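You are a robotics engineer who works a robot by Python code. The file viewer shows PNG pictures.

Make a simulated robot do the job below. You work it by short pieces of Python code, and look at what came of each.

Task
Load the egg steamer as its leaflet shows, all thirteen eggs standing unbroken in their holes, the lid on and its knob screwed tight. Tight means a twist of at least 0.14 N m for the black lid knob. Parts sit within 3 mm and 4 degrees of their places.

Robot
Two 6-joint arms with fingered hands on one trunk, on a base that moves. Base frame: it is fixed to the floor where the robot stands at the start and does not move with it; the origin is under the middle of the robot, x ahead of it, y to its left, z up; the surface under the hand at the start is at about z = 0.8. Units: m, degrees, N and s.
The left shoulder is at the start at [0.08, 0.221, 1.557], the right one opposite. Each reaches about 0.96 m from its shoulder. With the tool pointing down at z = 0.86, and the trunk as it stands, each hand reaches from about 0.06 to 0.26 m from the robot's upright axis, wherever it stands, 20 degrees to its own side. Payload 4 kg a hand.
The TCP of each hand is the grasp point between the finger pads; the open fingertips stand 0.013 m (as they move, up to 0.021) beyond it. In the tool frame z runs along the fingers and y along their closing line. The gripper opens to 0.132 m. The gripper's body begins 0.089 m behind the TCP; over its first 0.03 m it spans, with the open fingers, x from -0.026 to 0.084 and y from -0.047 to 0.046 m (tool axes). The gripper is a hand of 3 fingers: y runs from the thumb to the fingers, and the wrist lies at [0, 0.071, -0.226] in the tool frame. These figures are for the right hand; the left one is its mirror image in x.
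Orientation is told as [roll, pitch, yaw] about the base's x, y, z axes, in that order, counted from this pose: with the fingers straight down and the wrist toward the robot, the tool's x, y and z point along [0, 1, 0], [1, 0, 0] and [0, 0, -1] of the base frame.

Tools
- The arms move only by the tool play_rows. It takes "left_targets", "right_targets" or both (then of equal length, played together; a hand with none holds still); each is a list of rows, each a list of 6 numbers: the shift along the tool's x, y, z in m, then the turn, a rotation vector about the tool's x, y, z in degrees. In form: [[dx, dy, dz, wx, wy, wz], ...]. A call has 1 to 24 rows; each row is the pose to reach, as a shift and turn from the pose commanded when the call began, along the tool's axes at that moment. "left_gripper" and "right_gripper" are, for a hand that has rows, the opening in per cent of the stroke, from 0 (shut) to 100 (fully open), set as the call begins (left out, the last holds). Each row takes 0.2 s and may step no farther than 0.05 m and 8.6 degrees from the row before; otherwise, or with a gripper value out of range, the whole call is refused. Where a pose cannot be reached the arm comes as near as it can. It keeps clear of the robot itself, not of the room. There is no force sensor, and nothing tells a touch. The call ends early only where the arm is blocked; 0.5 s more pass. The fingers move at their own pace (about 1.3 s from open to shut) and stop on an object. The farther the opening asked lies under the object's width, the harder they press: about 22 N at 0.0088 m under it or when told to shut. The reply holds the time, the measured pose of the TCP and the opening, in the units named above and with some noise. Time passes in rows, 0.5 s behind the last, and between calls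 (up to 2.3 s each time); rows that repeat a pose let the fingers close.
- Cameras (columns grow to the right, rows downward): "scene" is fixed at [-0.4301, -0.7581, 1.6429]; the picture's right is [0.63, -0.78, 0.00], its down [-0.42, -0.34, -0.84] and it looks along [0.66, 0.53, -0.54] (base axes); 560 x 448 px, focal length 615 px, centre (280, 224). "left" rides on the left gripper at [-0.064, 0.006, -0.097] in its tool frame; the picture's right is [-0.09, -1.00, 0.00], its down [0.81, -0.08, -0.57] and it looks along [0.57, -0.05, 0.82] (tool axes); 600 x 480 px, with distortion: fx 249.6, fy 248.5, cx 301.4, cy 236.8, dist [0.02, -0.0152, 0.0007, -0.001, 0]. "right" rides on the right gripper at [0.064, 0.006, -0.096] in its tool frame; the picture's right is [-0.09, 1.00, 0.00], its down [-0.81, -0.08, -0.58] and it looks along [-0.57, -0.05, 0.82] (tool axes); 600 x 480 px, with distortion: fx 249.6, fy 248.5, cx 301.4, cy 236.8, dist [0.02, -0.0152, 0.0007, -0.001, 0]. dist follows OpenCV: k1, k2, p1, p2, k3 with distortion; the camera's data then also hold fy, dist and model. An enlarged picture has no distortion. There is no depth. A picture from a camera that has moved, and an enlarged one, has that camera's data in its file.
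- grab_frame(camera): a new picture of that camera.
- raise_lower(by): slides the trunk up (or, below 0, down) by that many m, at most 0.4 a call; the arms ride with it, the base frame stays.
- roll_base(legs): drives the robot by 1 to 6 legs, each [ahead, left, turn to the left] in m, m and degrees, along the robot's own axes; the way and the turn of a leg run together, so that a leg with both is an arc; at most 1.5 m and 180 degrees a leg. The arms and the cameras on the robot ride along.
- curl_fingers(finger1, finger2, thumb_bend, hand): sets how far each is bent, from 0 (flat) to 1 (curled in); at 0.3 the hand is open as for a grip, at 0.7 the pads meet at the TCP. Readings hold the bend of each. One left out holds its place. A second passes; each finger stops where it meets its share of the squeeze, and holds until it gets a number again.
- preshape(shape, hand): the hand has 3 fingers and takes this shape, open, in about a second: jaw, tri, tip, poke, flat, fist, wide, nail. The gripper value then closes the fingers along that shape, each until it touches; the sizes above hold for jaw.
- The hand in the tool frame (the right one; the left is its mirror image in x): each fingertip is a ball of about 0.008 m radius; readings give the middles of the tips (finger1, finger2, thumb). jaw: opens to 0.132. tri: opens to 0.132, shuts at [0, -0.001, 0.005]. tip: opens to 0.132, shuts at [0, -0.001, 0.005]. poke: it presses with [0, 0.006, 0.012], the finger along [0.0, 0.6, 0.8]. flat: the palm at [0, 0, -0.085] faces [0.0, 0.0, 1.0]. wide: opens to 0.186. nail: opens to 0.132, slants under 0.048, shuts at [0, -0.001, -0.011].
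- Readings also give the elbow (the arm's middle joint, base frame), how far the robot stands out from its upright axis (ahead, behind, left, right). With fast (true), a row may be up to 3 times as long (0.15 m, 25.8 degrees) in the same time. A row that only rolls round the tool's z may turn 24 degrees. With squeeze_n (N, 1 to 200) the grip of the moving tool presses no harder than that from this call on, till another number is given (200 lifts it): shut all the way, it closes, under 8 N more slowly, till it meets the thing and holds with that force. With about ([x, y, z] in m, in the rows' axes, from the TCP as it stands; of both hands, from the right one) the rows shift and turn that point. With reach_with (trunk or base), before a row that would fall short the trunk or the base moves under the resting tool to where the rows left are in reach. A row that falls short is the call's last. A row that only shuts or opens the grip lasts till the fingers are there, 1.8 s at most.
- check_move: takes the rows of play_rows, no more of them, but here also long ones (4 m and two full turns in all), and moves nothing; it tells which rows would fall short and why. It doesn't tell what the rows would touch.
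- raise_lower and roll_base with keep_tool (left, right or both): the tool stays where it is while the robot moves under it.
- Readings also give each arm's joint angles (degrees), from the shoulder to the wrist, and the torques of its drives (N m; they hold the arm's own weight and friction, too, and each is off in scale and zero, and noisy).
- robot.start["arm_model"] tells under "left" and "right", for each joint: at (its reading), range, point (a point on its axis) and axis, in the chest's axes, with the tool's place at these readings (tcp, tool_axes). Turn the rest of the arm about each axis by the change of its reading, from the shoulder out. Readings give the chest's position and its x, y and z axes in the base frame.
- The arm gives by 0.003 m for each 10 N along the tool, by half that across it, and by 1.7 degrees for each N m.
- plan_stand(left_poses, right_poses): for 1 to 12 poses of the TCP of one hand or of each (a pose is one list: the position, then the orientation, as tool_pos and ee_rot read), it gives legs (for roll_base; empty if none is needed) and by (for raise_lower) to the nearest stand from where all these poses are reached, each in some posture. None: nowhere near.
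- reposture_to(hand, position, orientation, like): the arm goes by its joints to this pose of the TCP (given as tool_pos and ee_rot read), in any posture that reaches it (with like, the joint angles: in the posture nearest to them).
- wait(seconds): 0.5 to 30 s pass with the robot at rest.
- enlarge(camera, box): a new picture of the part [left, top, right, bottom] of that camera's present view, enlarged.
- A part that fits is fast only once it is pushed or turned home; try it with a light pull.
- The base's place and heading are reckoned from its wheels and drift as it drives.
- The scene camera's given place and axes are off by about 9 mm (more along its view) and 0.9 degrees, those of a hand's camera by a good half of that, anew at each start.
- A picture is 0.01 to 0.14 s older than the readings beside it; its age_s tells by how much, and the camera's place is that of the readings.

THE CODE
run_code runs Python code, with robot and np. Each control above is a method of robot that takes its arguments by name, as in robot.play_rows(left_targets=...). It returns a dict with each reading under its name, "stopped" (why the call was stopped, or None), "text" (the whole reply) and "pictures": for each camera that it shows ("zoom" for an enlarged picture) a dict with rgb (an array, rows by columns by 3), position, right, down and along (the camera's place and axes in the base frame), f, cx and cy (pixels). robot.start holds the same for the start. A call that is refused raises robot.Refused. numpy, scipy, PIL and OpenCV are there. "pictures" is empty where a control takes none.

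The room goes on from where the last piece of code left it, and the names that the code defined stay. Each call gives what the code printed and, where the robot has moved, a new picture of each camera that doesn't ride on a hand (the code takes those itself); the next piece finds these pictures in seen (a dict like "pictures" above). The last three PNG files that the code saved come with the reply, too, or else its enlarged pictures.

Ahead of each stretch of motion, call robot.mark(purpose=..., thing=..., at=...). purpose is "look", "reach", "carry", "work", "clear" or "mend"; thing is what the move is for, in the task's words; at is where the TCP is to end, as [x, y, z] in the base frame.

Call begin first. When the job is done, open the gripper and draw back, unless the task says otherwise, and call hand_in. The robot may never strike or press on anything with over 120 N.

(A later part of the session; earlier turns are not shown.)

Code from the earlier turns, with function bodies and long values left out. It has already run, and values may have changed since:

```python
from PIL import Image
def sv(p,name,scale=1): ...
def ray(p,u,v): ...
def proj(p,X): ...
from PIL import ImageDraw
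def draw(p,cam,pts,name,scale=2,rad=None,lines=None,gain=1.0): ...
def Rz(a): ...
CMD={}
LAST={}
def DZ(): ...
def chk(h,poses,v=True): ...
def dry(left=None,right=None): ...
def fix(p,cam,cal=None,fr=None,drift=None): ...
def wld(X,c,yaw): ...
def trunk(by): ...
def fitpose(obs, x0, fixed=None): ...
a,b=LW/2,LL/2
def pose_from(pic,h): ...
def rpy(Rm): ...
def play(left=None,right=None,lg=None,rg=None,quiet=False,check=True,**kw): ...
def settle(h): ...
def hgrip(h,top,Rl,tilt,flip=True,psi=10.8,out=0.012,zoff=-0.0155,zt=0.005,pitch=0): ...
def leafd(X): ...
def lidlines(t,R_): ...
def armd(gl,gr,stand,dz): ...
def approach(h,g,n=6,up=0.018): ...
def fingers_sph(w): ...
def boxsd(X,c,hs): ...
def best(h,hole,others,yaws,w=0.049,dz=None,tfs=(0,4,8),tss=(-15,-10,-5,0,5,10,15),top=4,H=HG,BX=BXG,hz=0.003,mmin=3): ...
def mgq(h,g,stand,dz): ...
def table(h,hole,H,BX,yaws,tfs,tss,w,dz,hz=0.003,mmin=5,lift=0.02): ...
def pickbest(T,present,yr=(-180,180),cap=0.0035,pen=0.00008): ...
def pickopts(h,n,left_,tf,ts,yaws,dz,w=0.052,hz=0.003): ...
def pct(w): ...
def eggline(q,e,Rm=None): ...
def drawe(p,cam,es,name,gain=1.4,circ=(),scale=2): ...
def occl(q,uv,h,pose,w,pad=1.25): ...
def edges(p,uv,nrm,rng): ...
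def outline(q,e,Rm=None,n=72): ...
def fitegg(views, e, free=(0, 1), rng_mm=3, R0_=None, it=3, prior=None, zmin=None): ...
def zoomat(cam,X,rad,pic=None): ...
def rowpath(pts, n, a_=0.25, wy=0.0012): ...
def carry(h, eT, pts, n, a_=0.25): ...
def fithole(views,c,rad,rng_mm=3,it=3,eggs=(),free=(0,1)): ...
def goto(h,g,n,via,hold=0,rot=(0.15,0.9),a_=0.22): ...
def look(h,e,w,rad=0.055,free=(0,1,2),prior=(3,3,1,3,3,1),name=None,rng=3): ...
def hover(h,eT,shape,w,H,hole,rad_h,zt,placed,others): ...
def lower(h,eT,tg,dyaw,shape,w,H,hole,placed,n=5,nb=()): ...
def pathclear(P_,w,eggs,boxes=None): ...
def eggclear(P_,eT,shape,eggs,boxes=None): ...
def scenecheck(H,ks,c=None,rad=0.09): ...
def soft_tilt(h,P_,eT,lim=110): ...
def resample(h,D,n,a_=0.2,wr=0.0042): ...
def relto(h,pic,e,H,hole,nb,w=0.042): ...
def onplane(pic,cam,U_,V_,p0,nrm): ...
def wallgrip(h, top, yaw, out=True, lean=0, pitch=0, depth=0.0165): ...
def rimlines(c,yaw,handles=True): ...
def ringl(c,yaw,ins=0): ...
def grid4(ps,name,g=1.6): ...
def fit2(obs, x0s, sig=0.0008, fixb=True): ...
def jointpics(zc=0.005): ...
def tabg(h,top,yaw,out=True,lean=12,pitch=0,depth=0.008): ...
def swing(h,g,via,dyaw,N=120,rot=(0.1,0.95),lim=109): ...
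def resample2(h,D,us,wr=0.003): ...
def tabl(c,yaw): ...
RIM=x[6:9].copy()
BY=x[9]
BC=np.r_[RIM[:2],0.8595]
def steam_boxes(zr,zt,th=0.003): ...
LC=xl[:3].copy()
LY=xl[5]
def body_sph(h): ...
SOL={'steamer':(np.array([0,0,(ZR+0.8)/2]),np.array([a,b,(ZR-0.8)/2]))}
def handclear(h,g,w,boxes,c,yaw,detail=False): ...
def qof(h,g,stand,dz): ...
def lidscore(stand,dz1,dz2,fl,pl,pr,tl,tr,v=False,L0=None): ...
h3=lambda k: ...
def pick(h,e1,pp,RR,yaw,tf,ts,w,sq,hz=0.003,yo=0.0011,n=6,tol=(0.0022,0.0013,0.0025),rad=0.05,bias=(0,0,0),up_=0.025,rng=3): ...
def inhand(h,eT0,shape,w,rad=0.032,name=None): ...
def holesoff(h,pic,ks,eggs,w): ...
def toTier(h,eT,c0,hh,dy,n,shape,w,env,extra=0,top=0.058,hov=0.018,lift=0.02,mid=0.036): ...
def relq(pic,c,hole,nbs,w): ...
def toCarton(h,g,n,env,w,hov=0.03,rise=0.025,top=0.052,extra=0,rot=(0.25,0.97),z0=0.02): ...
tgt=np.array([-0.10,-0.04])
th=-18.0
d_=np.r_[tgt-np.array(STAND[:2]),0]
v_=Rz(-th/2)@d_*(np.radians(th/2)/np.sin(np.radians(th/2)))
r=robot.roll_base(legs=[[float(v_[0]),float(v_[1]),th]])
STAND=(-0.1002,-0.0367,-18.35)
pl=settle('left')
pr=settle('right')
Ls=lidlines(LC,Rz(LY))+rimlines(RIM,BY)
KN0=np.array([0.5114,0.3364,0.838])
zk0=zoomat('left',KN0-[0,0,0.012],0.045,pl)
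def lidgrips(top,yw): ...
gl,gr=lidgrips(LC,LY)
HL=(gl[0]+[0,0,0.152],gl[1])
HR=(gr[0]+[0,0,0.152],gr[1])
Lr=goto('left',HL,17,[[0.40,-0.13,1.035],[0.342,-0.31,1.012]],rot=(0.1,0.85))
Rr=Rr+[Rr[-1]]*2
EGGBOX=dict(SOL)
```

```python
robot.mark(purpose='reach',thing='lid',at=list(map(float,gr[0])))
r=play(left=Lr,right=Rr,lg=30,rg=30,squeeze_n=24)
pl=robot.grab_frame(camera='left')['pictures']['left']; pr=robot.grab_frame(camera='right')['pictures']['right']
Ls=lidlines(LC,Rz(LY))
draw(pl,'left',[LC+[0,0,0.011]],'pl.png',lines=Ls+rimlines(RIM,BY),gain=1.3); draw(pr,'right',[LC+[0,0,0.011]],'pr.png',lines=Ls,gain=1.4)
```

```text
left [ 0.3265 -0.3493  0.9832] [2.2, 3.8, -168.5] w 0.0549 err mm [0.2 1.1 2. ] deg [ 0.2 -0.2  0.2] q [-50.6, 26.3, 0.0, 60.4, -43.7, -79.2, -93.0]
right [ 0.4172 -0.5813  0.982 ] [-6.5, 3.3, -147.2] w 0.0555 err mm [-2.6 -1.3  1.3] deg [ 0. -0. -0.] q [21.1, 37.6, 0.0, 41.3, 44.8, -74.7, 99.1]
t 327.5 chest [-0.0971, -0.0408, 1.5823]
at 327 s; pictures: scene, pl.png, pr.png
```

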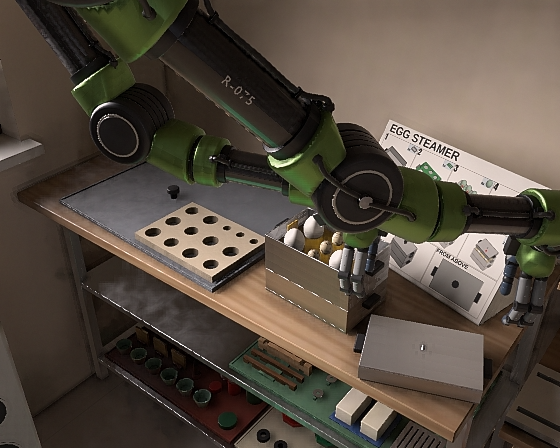

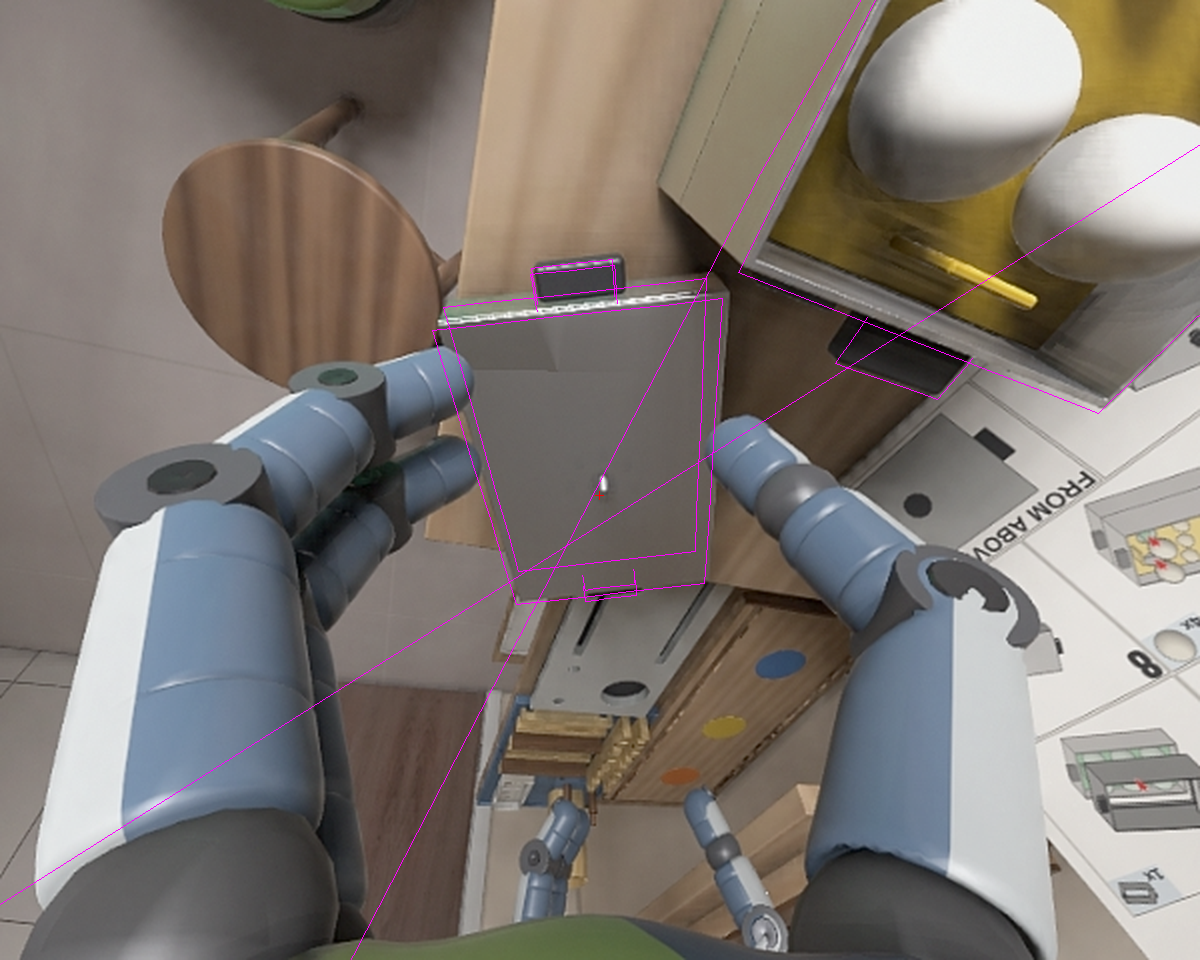

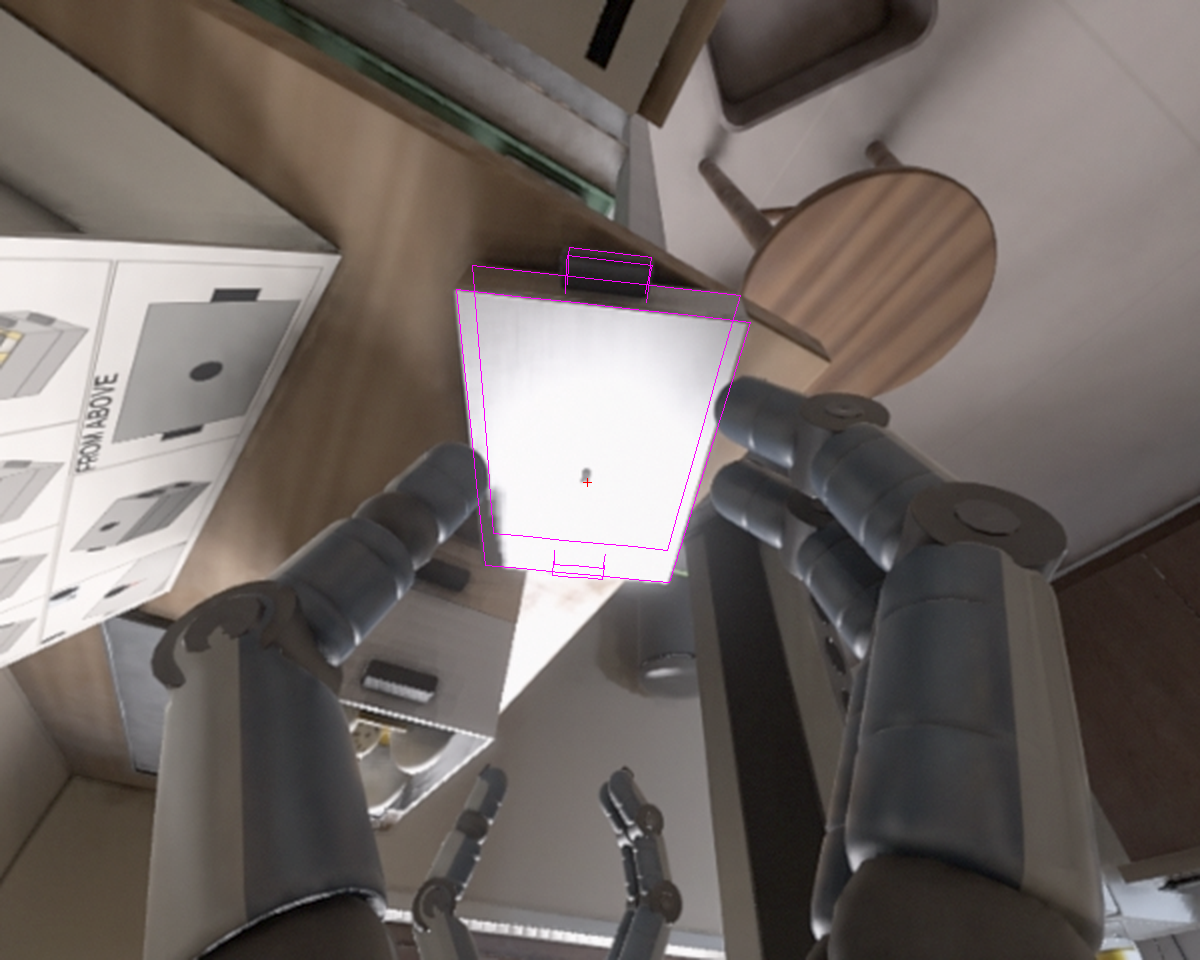

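```python
Rl=Rz(LY)
zl=zoomat('left',LC+Rl@[0,b-0.005,-0.005],0.075,pl); zr=zoomat('right',LC+Rl@[0,-b+0.005,-0.005],0.075,pr)
draw(zl,'left',[],'zl.png',lines=Ls,gain=1.5); draw(zr,'right',[],'zr.png',lines=Ls,gain=1.6)
for h in ('left','right'):
    print(h,np.round(pose_from({'left':pl,'right':pr}[h],h)[0]-CMD[h][0],4))
```

```text
left [ 0.0003  0.0008 -0.0001]
right [-0.0025 -0.0025  0.0013]
at 327 s; pictures: zl.png, zr.png
```

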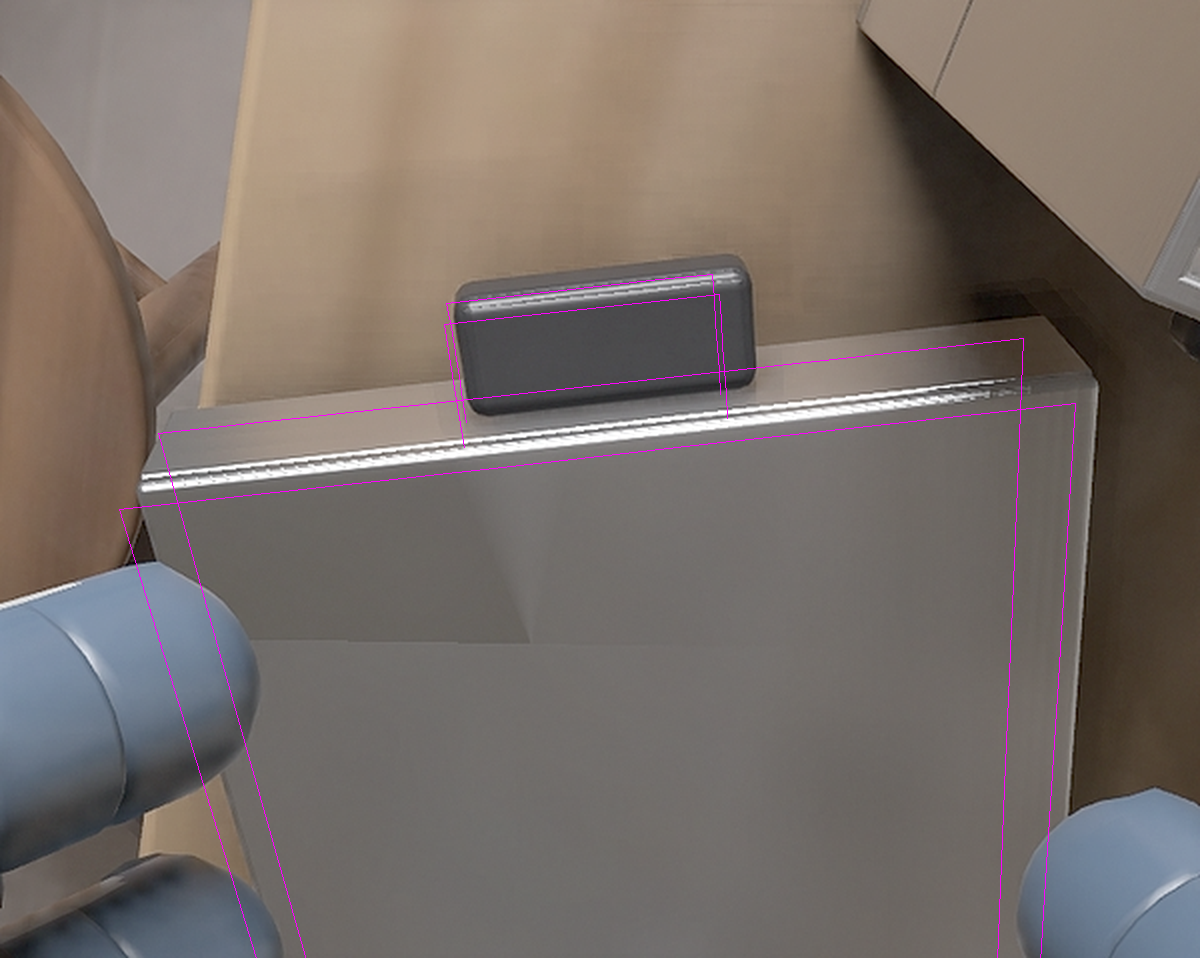

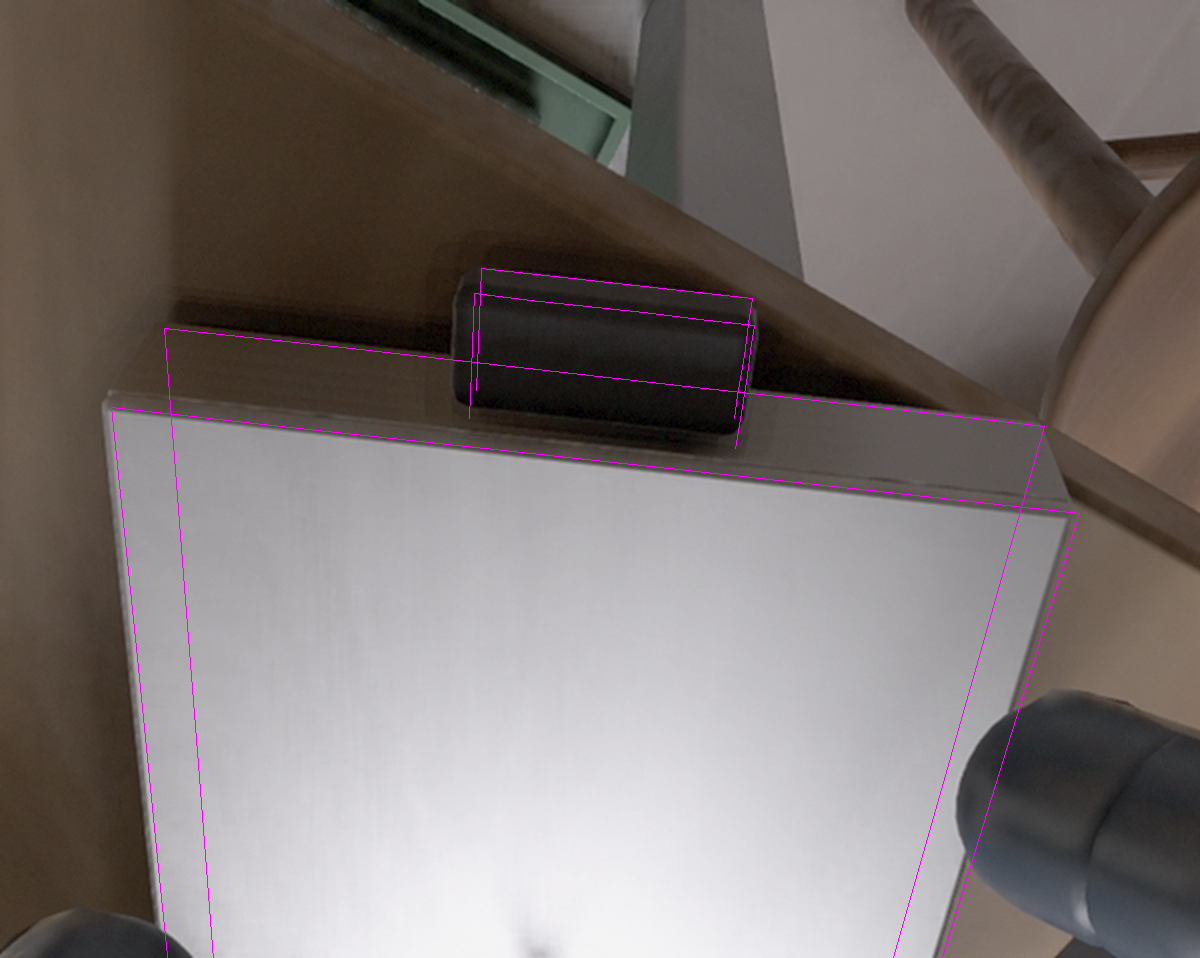

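```python
r=trunk(-0.121)
pl=robot.grab_frame(camera='left')['pictures']['left']; pr=robot.grab_frame(camera='right')['pictures']['right']
zl=zoomat('left',LC+Rl@[0,b-0.005,-0.005],0.075,pl); zr=zoomat('right',LC+Rl@[0,-b+0.005,-0.005],0.075,pr)
draw(zl,'left',[],'zl.png',lines=Ls,gain=1.5); draw(zr,'right',[],'zr.png',lines=Ls,gain=1.6)
for h in ('left','right'):
    print(h,np.round(pose_from({'left':pl,'right':pr}[h],h)[0]-CMD[h][0],4))
```

```text
left [ 0.3252 -0.3495  0.8618] [2.2, 3.8, -168.4] w 0.0549 err mm [-1.1  0.9  1.6] deg [ 0.2 -0.2  0.3] q [-50.7, 26.2, 0.0, 60.4, -43.7, -79.2, -92.9]
right [ 0.4174 -0.582   0.8618] [-6.5, 3.3, -147.2] w 0.0555 err mm [-2.4 -2.   2.1] deg [ 0. -0. -0.] q [21.1, 37.3, 0.0, 41.8, 44.7, -74.8, 99.2]
t 329.3 chest [-0.0966, -0.0409, 1.4611]
left [-0.0002  0.001   0.002 ]
right [-0.0033 -0.0016  0.0033]
at 329 s; pictures: scene, zl.png, zr.png
```

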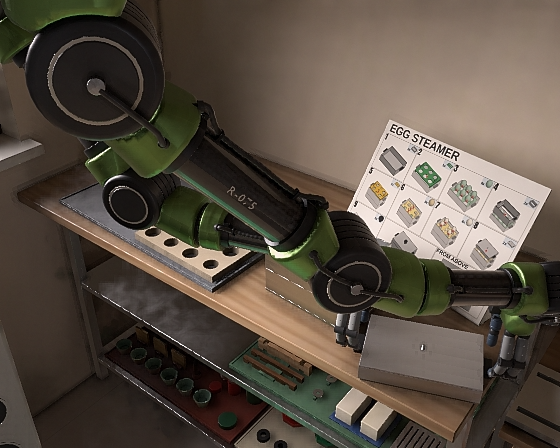

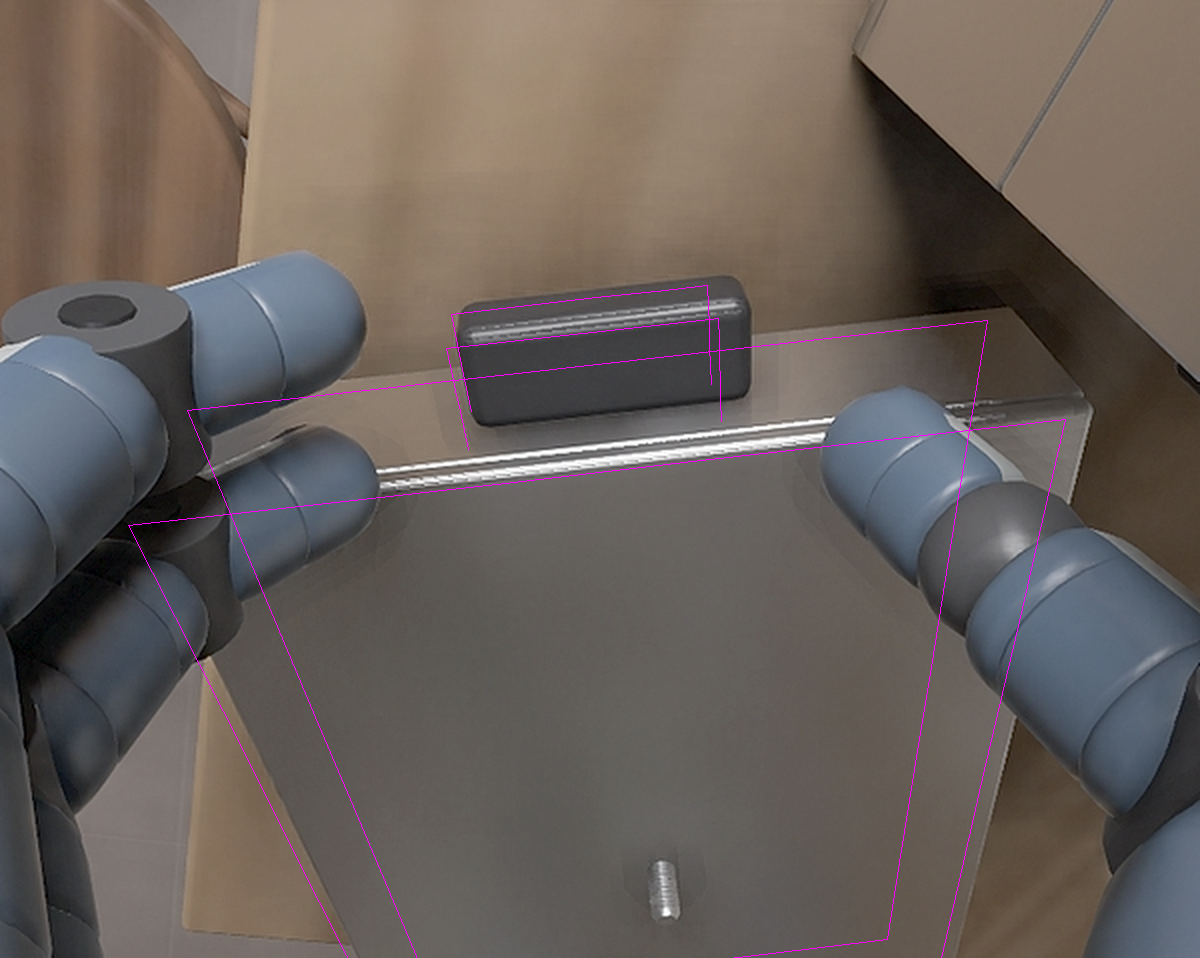

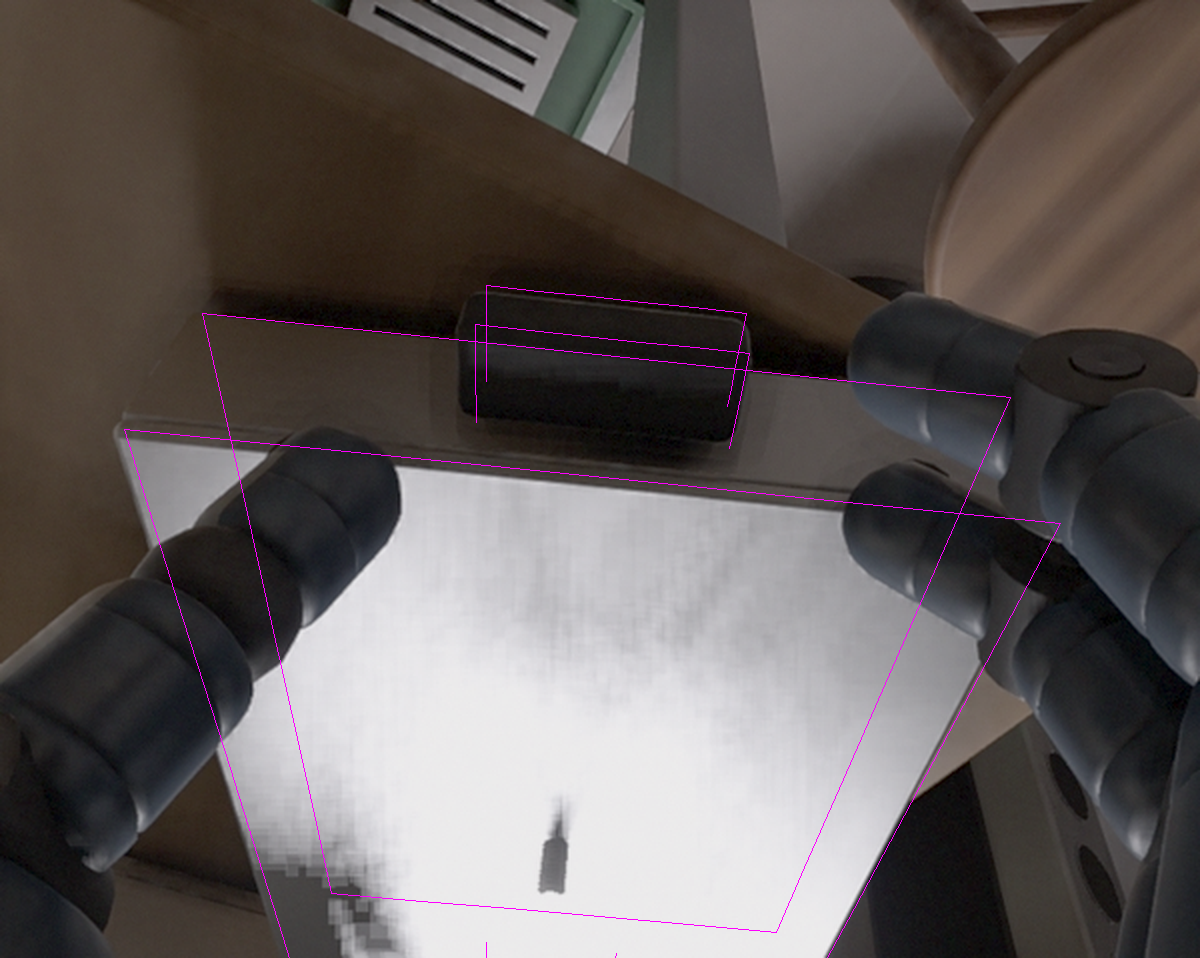

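```python
oL=[(zl,'left',1090,402,[a,b,0]),(zl,'left',1010,308,[a,b,-0.032]),(zl,'left',665,912,[0,0,0.011]),(zl,'left',661,866,[0,0,0]),
    (zl,'left',477,427,[-0.0215,b,-0.010]),(zl,'left',752,397,[0.0215,b,-0.010]),(zl,'left',463,305,[-0.0215,b+0.017,-0.021]),(zl,'left',740,274,[0.0215,b+0.017,-0.021])]
oR=[(zr,'right',116,429,[a,-b,0]),(zr,'right',552,890,[0,0,0.011]),(zr,'right',554,840,[0,0,0]),
    (zr,'right',461,414,[0.0215,-b,-0.010]),(zr,'right',735,443,[-0.0215,-b,-0.010]),(zr,'right',470,290,[0.0215,-b-0.017,-0.021]),(zr,'right',745,317,[-0.0215,-b-0.017,-0.021])]
x0=np.r_[LC,0,0,LY]
xL=fitpose(oL,x0,{3:(0,0.2),4:(0,0.2),2:(LC[2],0.001)}); xR=fitpose(oR,x0,{3:(0,0.2),4:(0,0.2),2:(LC[2],0.001)})
TG={}
for h,x,pic in (('left',xL,pl),('right',xR,pr)):
    g=lidgrips(x[:3],x[5])[0 if h=='left' else 1]
    pm=pose_from(pic,h)[0]
    print(h,'rel move',np.round(g[0]-pm,4),'tips now local',np.round((np.array(LAST[h+'_fingertips'])@pose_from(pic,h)[1].T+pm-x[:3])@Rz(x[5]),4).tolist())
    TG[h]=(CMD[h][0]+g[0]-pm,g[1])
    print('   tips at goal',np.round((np.array(LAST[h+'_fingertips'])@g[1].T+g[0]-x[:3])@Rz(x[5]),4).tolist())
    print('   q',np.round(qof(h,TG[h],STAND,DZ())))
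print(handclear('left',lidgrips(xL[:3],xL[5])[0],0.057,SOL,BC+[0.002,0.001,0],BY,True))
print(np.round(LAST['left_joint torques'],2),np.round(LAST['right_joint torques'],2))
```

```text
pose [ 0.3741 -0.4613  0.8407 -0.2381  0.005  21.8659] res mm [0.5 0.4 0.3 0.9 1.  1.  0.6 0.4]
pose [ 0.3741 -0.4654  0.8409  0.2009 -0.0488 22.0022] res mm [0.5 0.7 0.7 0.9 0.8 0.4 0.6]
left rel move [ 0.0023  0.0031 -0.0322] tips now local [[-0.0353, 0.1398, 0.0144], [-0.0402, 0.1157, 0.0135], [0.0335, 0.115, 0.0197]]
   tips at goal [[-0.0319, 0.1422, -0.0177], [-0.0369, 0.1181, -0.0185], [0.0367, 0.1167, -0.0126]]
   q [-50.  28.   0.  52. -44. -74. -89.]
right rel move [ 0.0045  0.0013 -0.0334] tips now local [[-0.0369, -0.1411, 0.0139], [-0.0416, -0.1176, 0.0166], [0.0318, -0.1168, 0.0195]]
   tips at goal [[-0.0322, -0.1416, -0.0195], [-0.0369, -0.1181, -0.0168], [0.0365, -0.1174, -0.014]]
Traceback (most recent call last):
  File "code174", line 14, in <module>
    print('   q',np.round(qof(h,TG[h],STAND,DZ())))
                 ~~~~~~~~^^^^^^^^^^^^^^^^^^^^^^^^^
TypeError: loop of ufunc does not support argument 0 of type NoneType which has no callable rint method
at 329 s; pictures: none, as the robot has not moved
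```

```python
TD=0.020
T1={h:(TG[h][0]+[0,0,TD-0.001],TG[h][1]) for h in TG}
Lr=approach('left',T1['left'],4,0.007); Rr=approach('right',T1['right'],4,0.007)
chk('left',Lr); chk('right',Rr); dry(Lr,Rr)
for h in T1: print(h,np.round(qof(h,T1[h],STAND,DZ())))
print(armd(T1['left'],T1['right'],STAND,DZ()))
print(handclear('left',lidgrips(xL[:3]-[0,0,0.001],xL[5])[0],0.057,SOL,BC+[0.002,0.001,0],BY,True))
print(np.round(LAST['left_joint torques'],2),np.round(LAST['right_joint torques'],2))
```

```text
left n 4 step [0.005 0.136] margins [37, 38, 38, 39]
right n 4 step [0.006 0.068] margins [35, 32, 29, 28]
every row is in reach
left fingertips at the last pose, as now bent (base frame): [[0.291, -0.343, 0.841], [0.297, -0.366, 0.841], [0.365, -0.34, 0.847]]
right fingertips at the last pose, as now bent (base frame): [[0.398, -0.608, 0.838], [0.385, -0.588, 0.841], [0.453, -0.559, 0.845]]
left [-50.  27.   0.  57. -43. -76. -92.]
right [ 20.  42.   0.  30.  46. -69.  95.]
0.1868713181453383
f61 t12 b7 c37
[-1.04 18.29  0.64  8.13 -0.26  0.26 -0.06] [ 0.52 19.99 -0.05  6.61  0.51  0.06 -0.07]
at 329 s; pictures: scene
```

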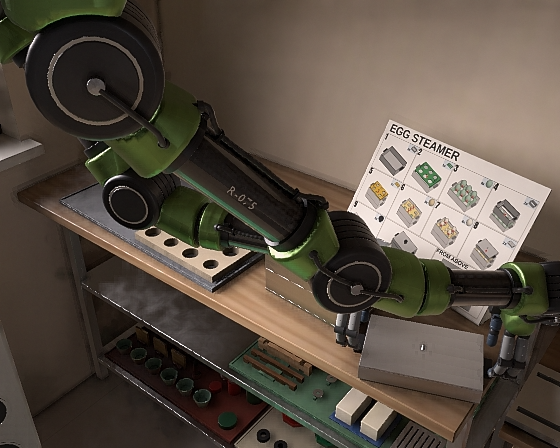

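```python
cn=wld([-a,-b,0],RIM,BY)
zz=zoomat('right',cn+[-0.01,-0.02,0.0],0.07,pr)
S_,tg_=fingers_sph(0.057); Bs=body_sph('left'); pm,Rm_=pose_from(pl,'left')
q_=fix(zz,'right'); im=Image.fromarray((255*(np.asarray(zz['rgb'])/255)**(1/1.6)).astype(np.uint8)).resize((1200,int(zz['rgb'].shape[0]*2)),Image.LANCZOS); d=ImageDraw.Draw(im)
for s_ in Bs:
    X=pm+Rm_@s_[:3]; u,v=proj(q_,X)[0]*2; rr=s_[3]/((X-q_['position'])@q_['along'])*zz['f']*2; d.ellipse([u-rr,v-rr,u+rr,v+rr],outline='red')
u,v=proj(q_,cn)[0]*2; d.ellipse([u-4,v-4,u+4,v+4],fill='yellow')
im.save('zz.png'); sv(pr,'pr.png',2)
```

```text
at 329 s; pictures: zz.png, pr.png
```

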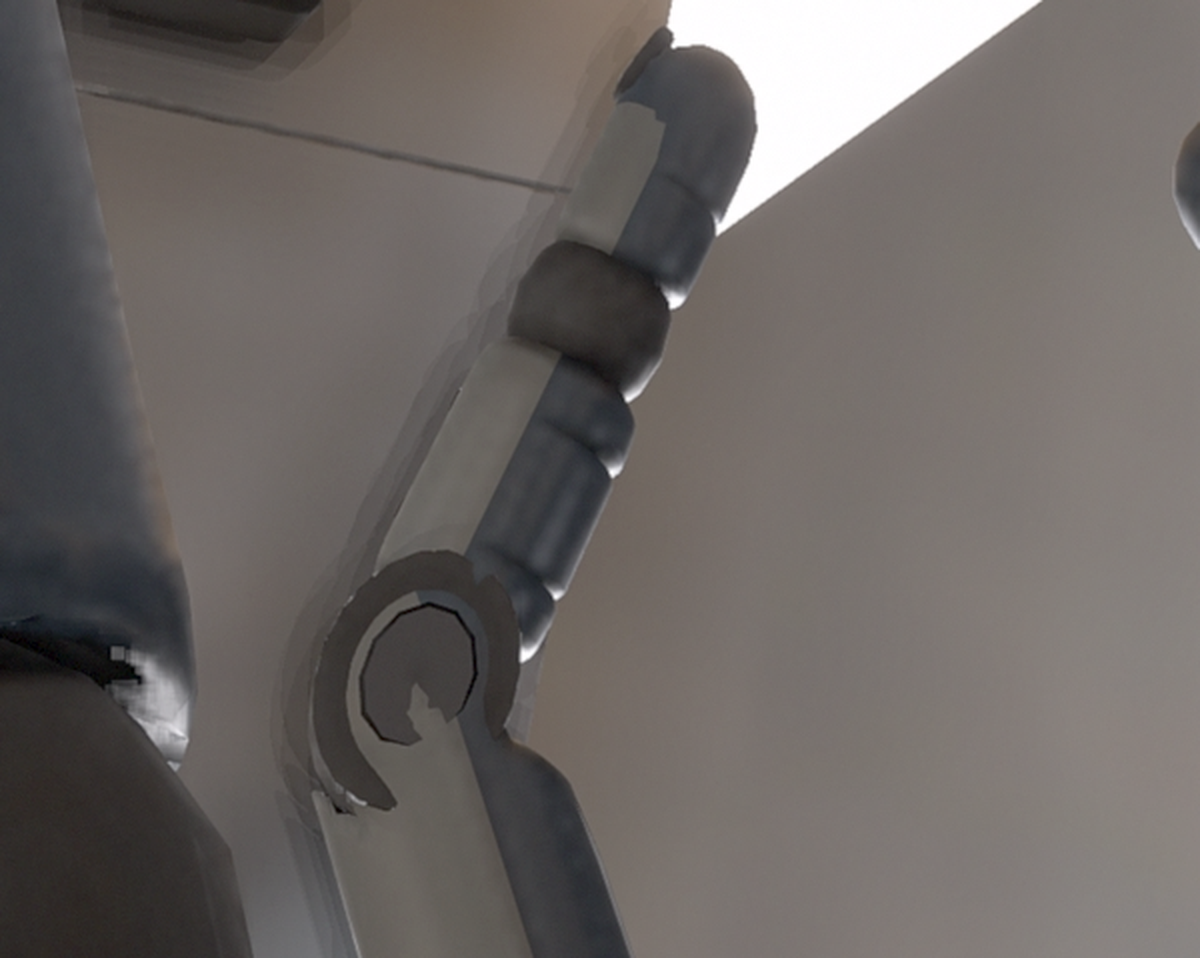

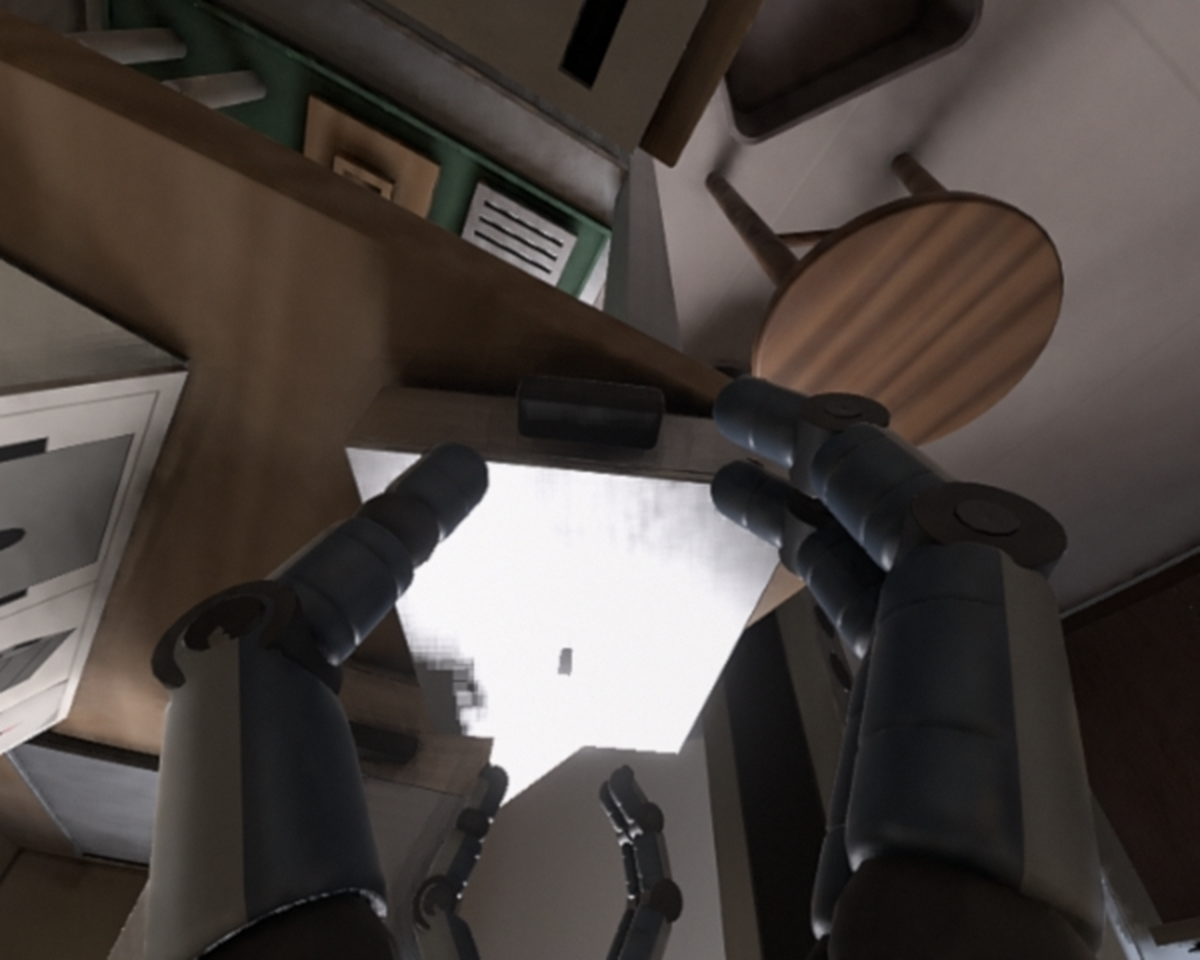

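```python
def boxpts():
    out=[]
    for z in np.linspace(-0.138,-0.089,8):
        for x in np.linspace(-0.028,0.028,9):
            for y in (-0.047,0.046): out.append([x,y,z])
        for y in np.linspace(-0.047,0.046,12):
            for x in (-0.028,0.028): out.append([x,y,z])
    return np.array(out)
BP=boxpts(); BCn=BC+[0.0015,0.0035,0]
for tl in (3,1,0,-1):
  for pt in (-3,-4):
    g=hgrip('left',xL[:3]-[0,0,0.001],Rz(xL[5]),tl,True,11,0.0115,pitch=pt)
    X=g[0]+BP@g[1].T; Xl=(X-np.r_[BCn[:2],0])@Rz(BY); dd=np.min([boxsd(Xl,bc,hs) for bc,hs in SOL.values()],0)
    print(tl,pt,'box %.1f'%(dd.min()*1000),handclear('left',g,0.057,SOL,BCn,BY,True),lidscore(STAND,-0.116,0.02,True,pt,-2,tl,7))
# where the left camera sees the steamer's near corner
for U_,V_,z_ in ((855,52,0.800),(1000,188,0.8595)):
    o_,d_=ray(fix(zl,'left'),U_/2,V_/2); print(np.round(o_+d_*(z_-o_[2])/d_[2],4), np.round(wld([-a,-b,0],BC,BY),4))
```

```text
3 -3 box 0.7 f62 t14 b9 c36 (np.float64(14.801356894682812), np.float64(-1.0442980204991272), np.float64(0.15749386763949805))
3 -4 box 1.5 f64 t15 b10 c38 (np.float64(15.44644806484132), np.float64(-1.5741317496346952), np.float64(0.15483679205855422))
1 -3 box 4.2 f62 t16 b12 c34 (np.float64(15.413368807443874), np.float64(-0.42665007706828106), np.float64(0.15318257804327248))
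1 -4 box 4.9 f64 t17 b13 c36 (np.float64(15.44644806484132), np.float64(-0.9550581765587935), np.float64(0.15046874952434))
0 -3 box 5.8 f62 t17 b13 c34 (np.float64(15.44644806484132), np.float64(-0.10996421731275063), np.float64(0.15117494665275305))
0 -4 box 6.5 f64 t18 b15 c35 (np.float64(15.44644806484132), np.float64(-0.6376798952020906), np.float64(0.1484330226026402))
-1 -3 box 7.3 f63 t18 b15 c33 (np.float64(15.44644806484132), np.float64(0.21175598885110958), np.float64(0.14909138080009213))
-1 -4 box 8.0 f64 t19 b16 c34 (np.float64(15.44644806484132), np.float64(-0.31528463678814944), np.float64(0.14650257736770278))
[ 0.3586 -0.308   0.8   ] [ 0.3565 -0.3092  0.8595]
[ 0.3581 -0.3076  0.8595] [ 0.3565 -0.3092  0.8595]
at 329 s; pictures: none, as the robot has not moved
```

```python
def lidgrips(top,yw):
    return hgrip('left',top,Rz(yw),1,True,11,0.0115,pitch=-3),hgrip('right',top,Rz(yw),7,True,11,0.0115,pitch=-2)
g=lidgrips(xL[:3],xL[5])[0]; TG['left']=(CMD['left'][0]+g[0]-pose_from(pl,'left')[0],g[1])
T1={h:(TG[h][0]+[0,0,TD-0.001],TG[h][1]) for h in TG}
Lr=approach('left',T1['left'],4,0.007); Rr=approach('right',T1['right'],4,0.007)
r=play(left=Lr,right=Rr)
pl=robot.grab_frame(camera='left')['pictures']['left']; pr=robot.grab_frame(camera='right')['pictures']['right']
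zl=zoomat('left',LC+Rl@[0,b-0.005,-0.005],0.075,pl); zr=zoomat('right',LC+Rl@[0,-b+0.005,-0.005],0.075,pr)
draw(zl,'left',[],'zl.png',lines=lidlines(xL[:3],Rz(xL[5])),gain=1.5); draw(zr,'right',[],'zr.png',lines=lidlines(xR[:3],Rz(xR[5])),gain=1.6)
for h,x,pic in (('left',xL,pl),('right',xR,pr)):
    pm,Rm_=pose_from(pic,h); print(h,np.round((np.array(LAST[h+'_fingertips'])@Rm_.T+pm-x[:3])@Rz(x[5]),4).tolist())
```

```text
left [ 0.3281 -0.3474  0.8463] [0.2, 3.2, -168.9] w 0.0549 err mm [-0.5 -0.  -0.9] deg [ 0.2 -0.   0.2] q [-50.3, 28.2, 0.0, 54.8, -43.7, -77.7, -92.5]
right [ 0.4217 -0.5798  0.8472] [-6.6, 3.3, -147.1] w 0.0555 err mm [-2.6 -1.   1.9] deg [0.1 0.  0.2] q [20.7, 40.5, 0.0, 33.1, 46.0, -70.7, 95.4]
t 330.7 chest [-0.0969, -0.0407, 1.4614]
left [[-0.033, 0.1412, -0.0002], [-0.038, 0.1172, -0.002], [0.0356, 0.1157, 0.004]]
right [[-0.0327, -0.1416, -0.0033], [-0.0374, -0.1181, -0.0005], [0.036, -0.1173, 0.0022]]
at 331 s; pictures: scene, zl.png, zr.png
```

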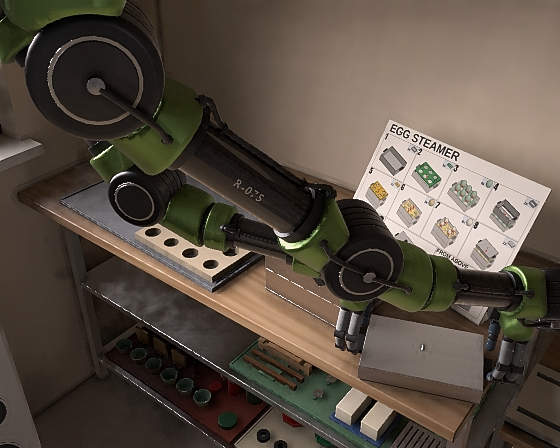

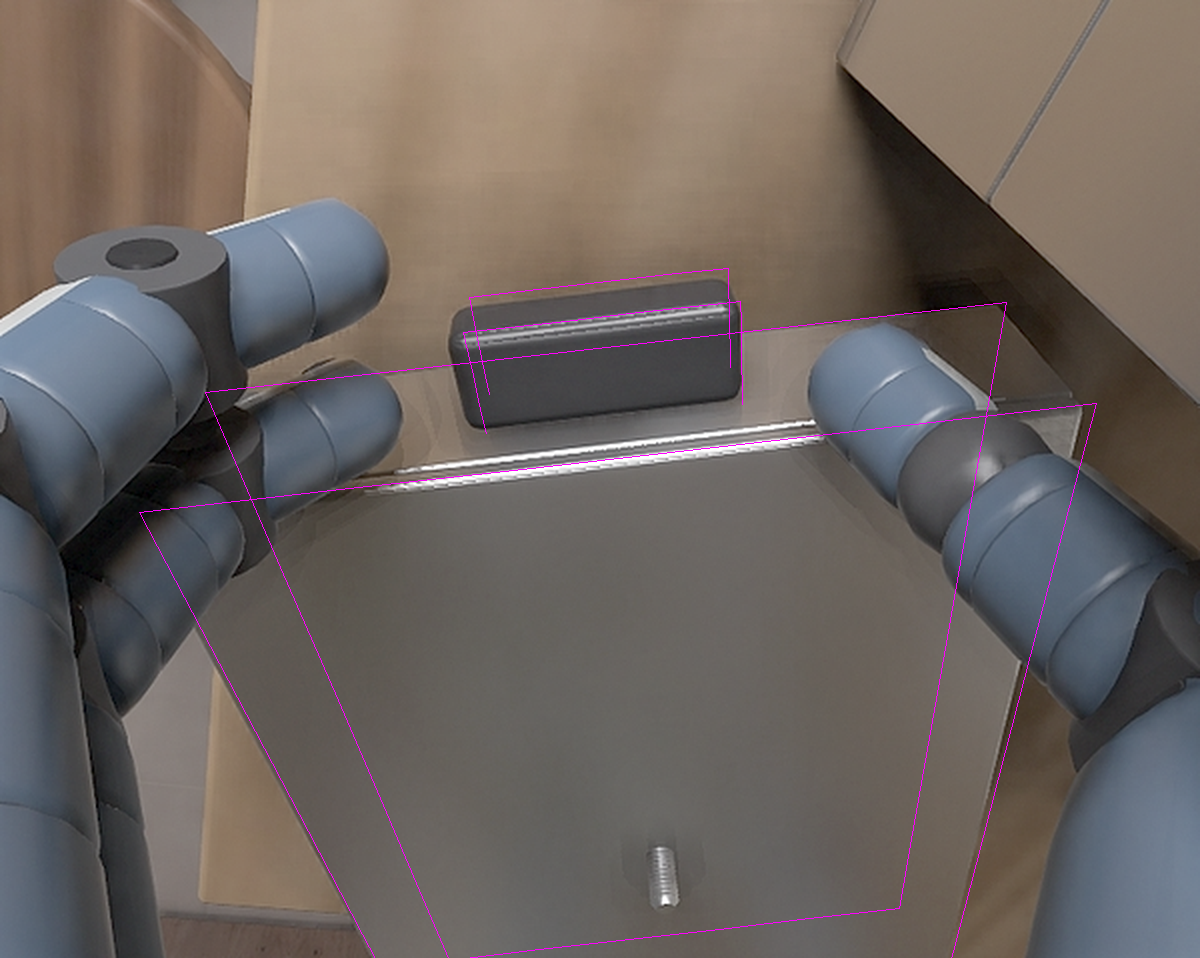

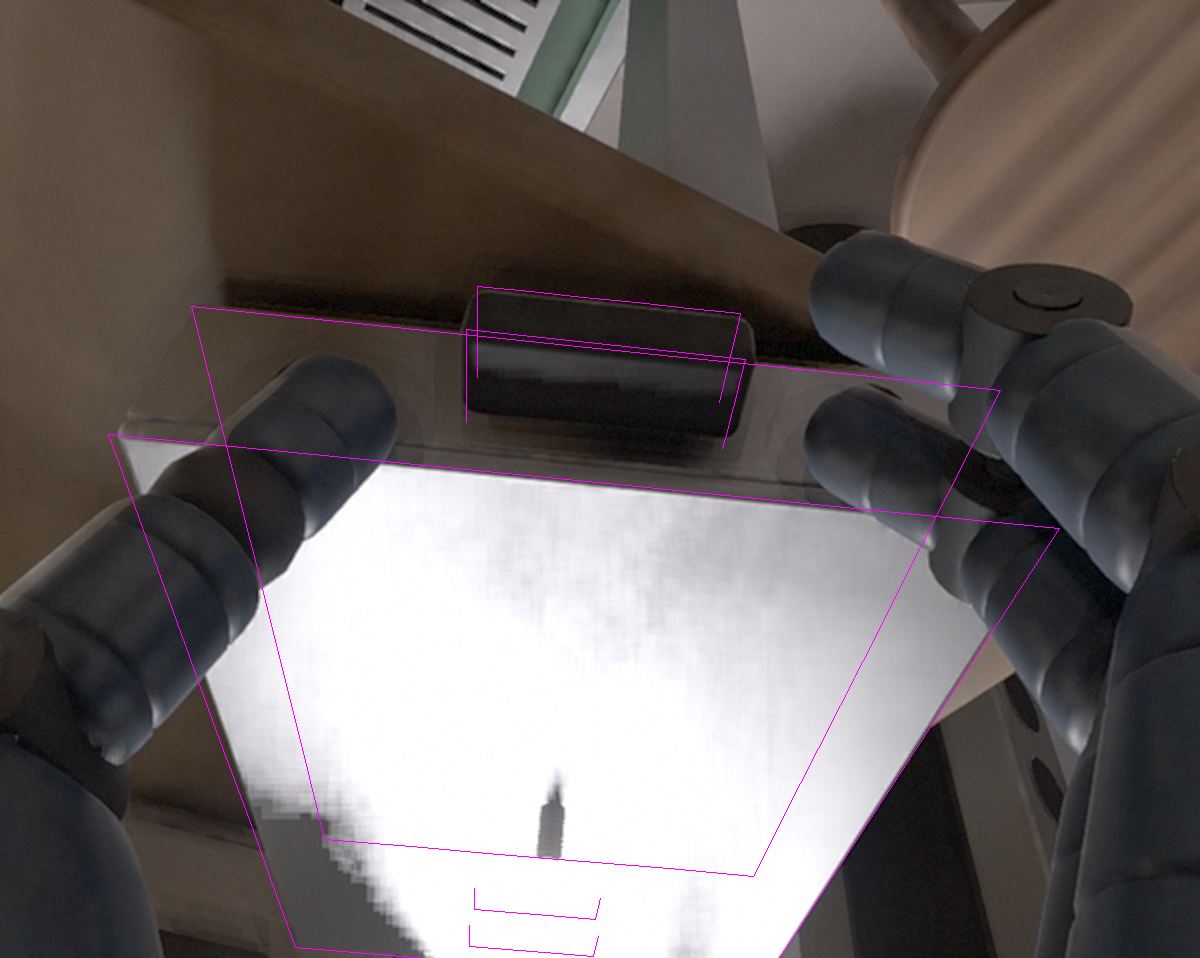

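```python
r=trunk(-0.0195)
pl=robot.grab_frame(camera='left')['pictures']['left']; pr=robot.grab_frame(camera='right')['pictures']['right']
for h,x,pic in (('left',xL,pl),('right',xR,pr)):
    pm,Rm_=pose_from(pic,h); print(h,np.round((np.array(LAST[h+'_fingertips'])@Rm_.T+pm-x[:3])@Rz(x[5]),4).tolist())
zl=zoomat('left',LC+Rl@[0,b-0.005,-0.005],0.075,pl); zr=zoomat('right',LC+Rl@[0,-b+0.005,-0.005],0.075,pr)
draw(zl,'left',[],'zl.png',lines=lidlines(xL[:3],Rz(xL[5])),gain=1.5); draw(zr,'right',[],'zr.png',lines=lidlines(xR[:3],Rz(xR[5])),gain=1.6)
print(np.round(LAST['left_joint torques'],2),np.round(LAST['right_joint torques'],2))
```

```text
left [ 0.3282 -0.3467  0.8288] [0.2, 3.2, -168.9] w 0.0549 err mm [-0.4  0.7  1.1] deg [ 0.2 -0.   0.2] q [-50.2, 28.1, 0.0, 55.3, -43.7, -77.9, -92.8]
right [ 0.4214 -0.5796  0.827 ] [-6.5, 3.3, -147.1] w 0.0555 err mm [-2.9 -0.8  1.2] deg [ 0.  -0.   0.2] q [20.7, 40.1, 0.0, 34.1, 45.8, -71.1, 95.8]
t 331.8 chest [-0.0972, -0.041, 1.4409]
left [[-0.0313, 0.1424, -0.0191], [-0.0363, 0.1184, -0.0209], [0.0373, 0.1169, -0.0148]]
right [[-0.0302, -0.1413, -0.0222], [-0.035, -0.1179, -0.0194], [0.0384, -0.1169, -0.0165]]
[-1.15 17.88  0.68  8.63 -0.23 -0.01 -0.1 ] [-0.32 20.6   0.09  6.67  0.65  0.05 -0.13]
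at 332 s; pictures: scene, zl.png, zr.png
```

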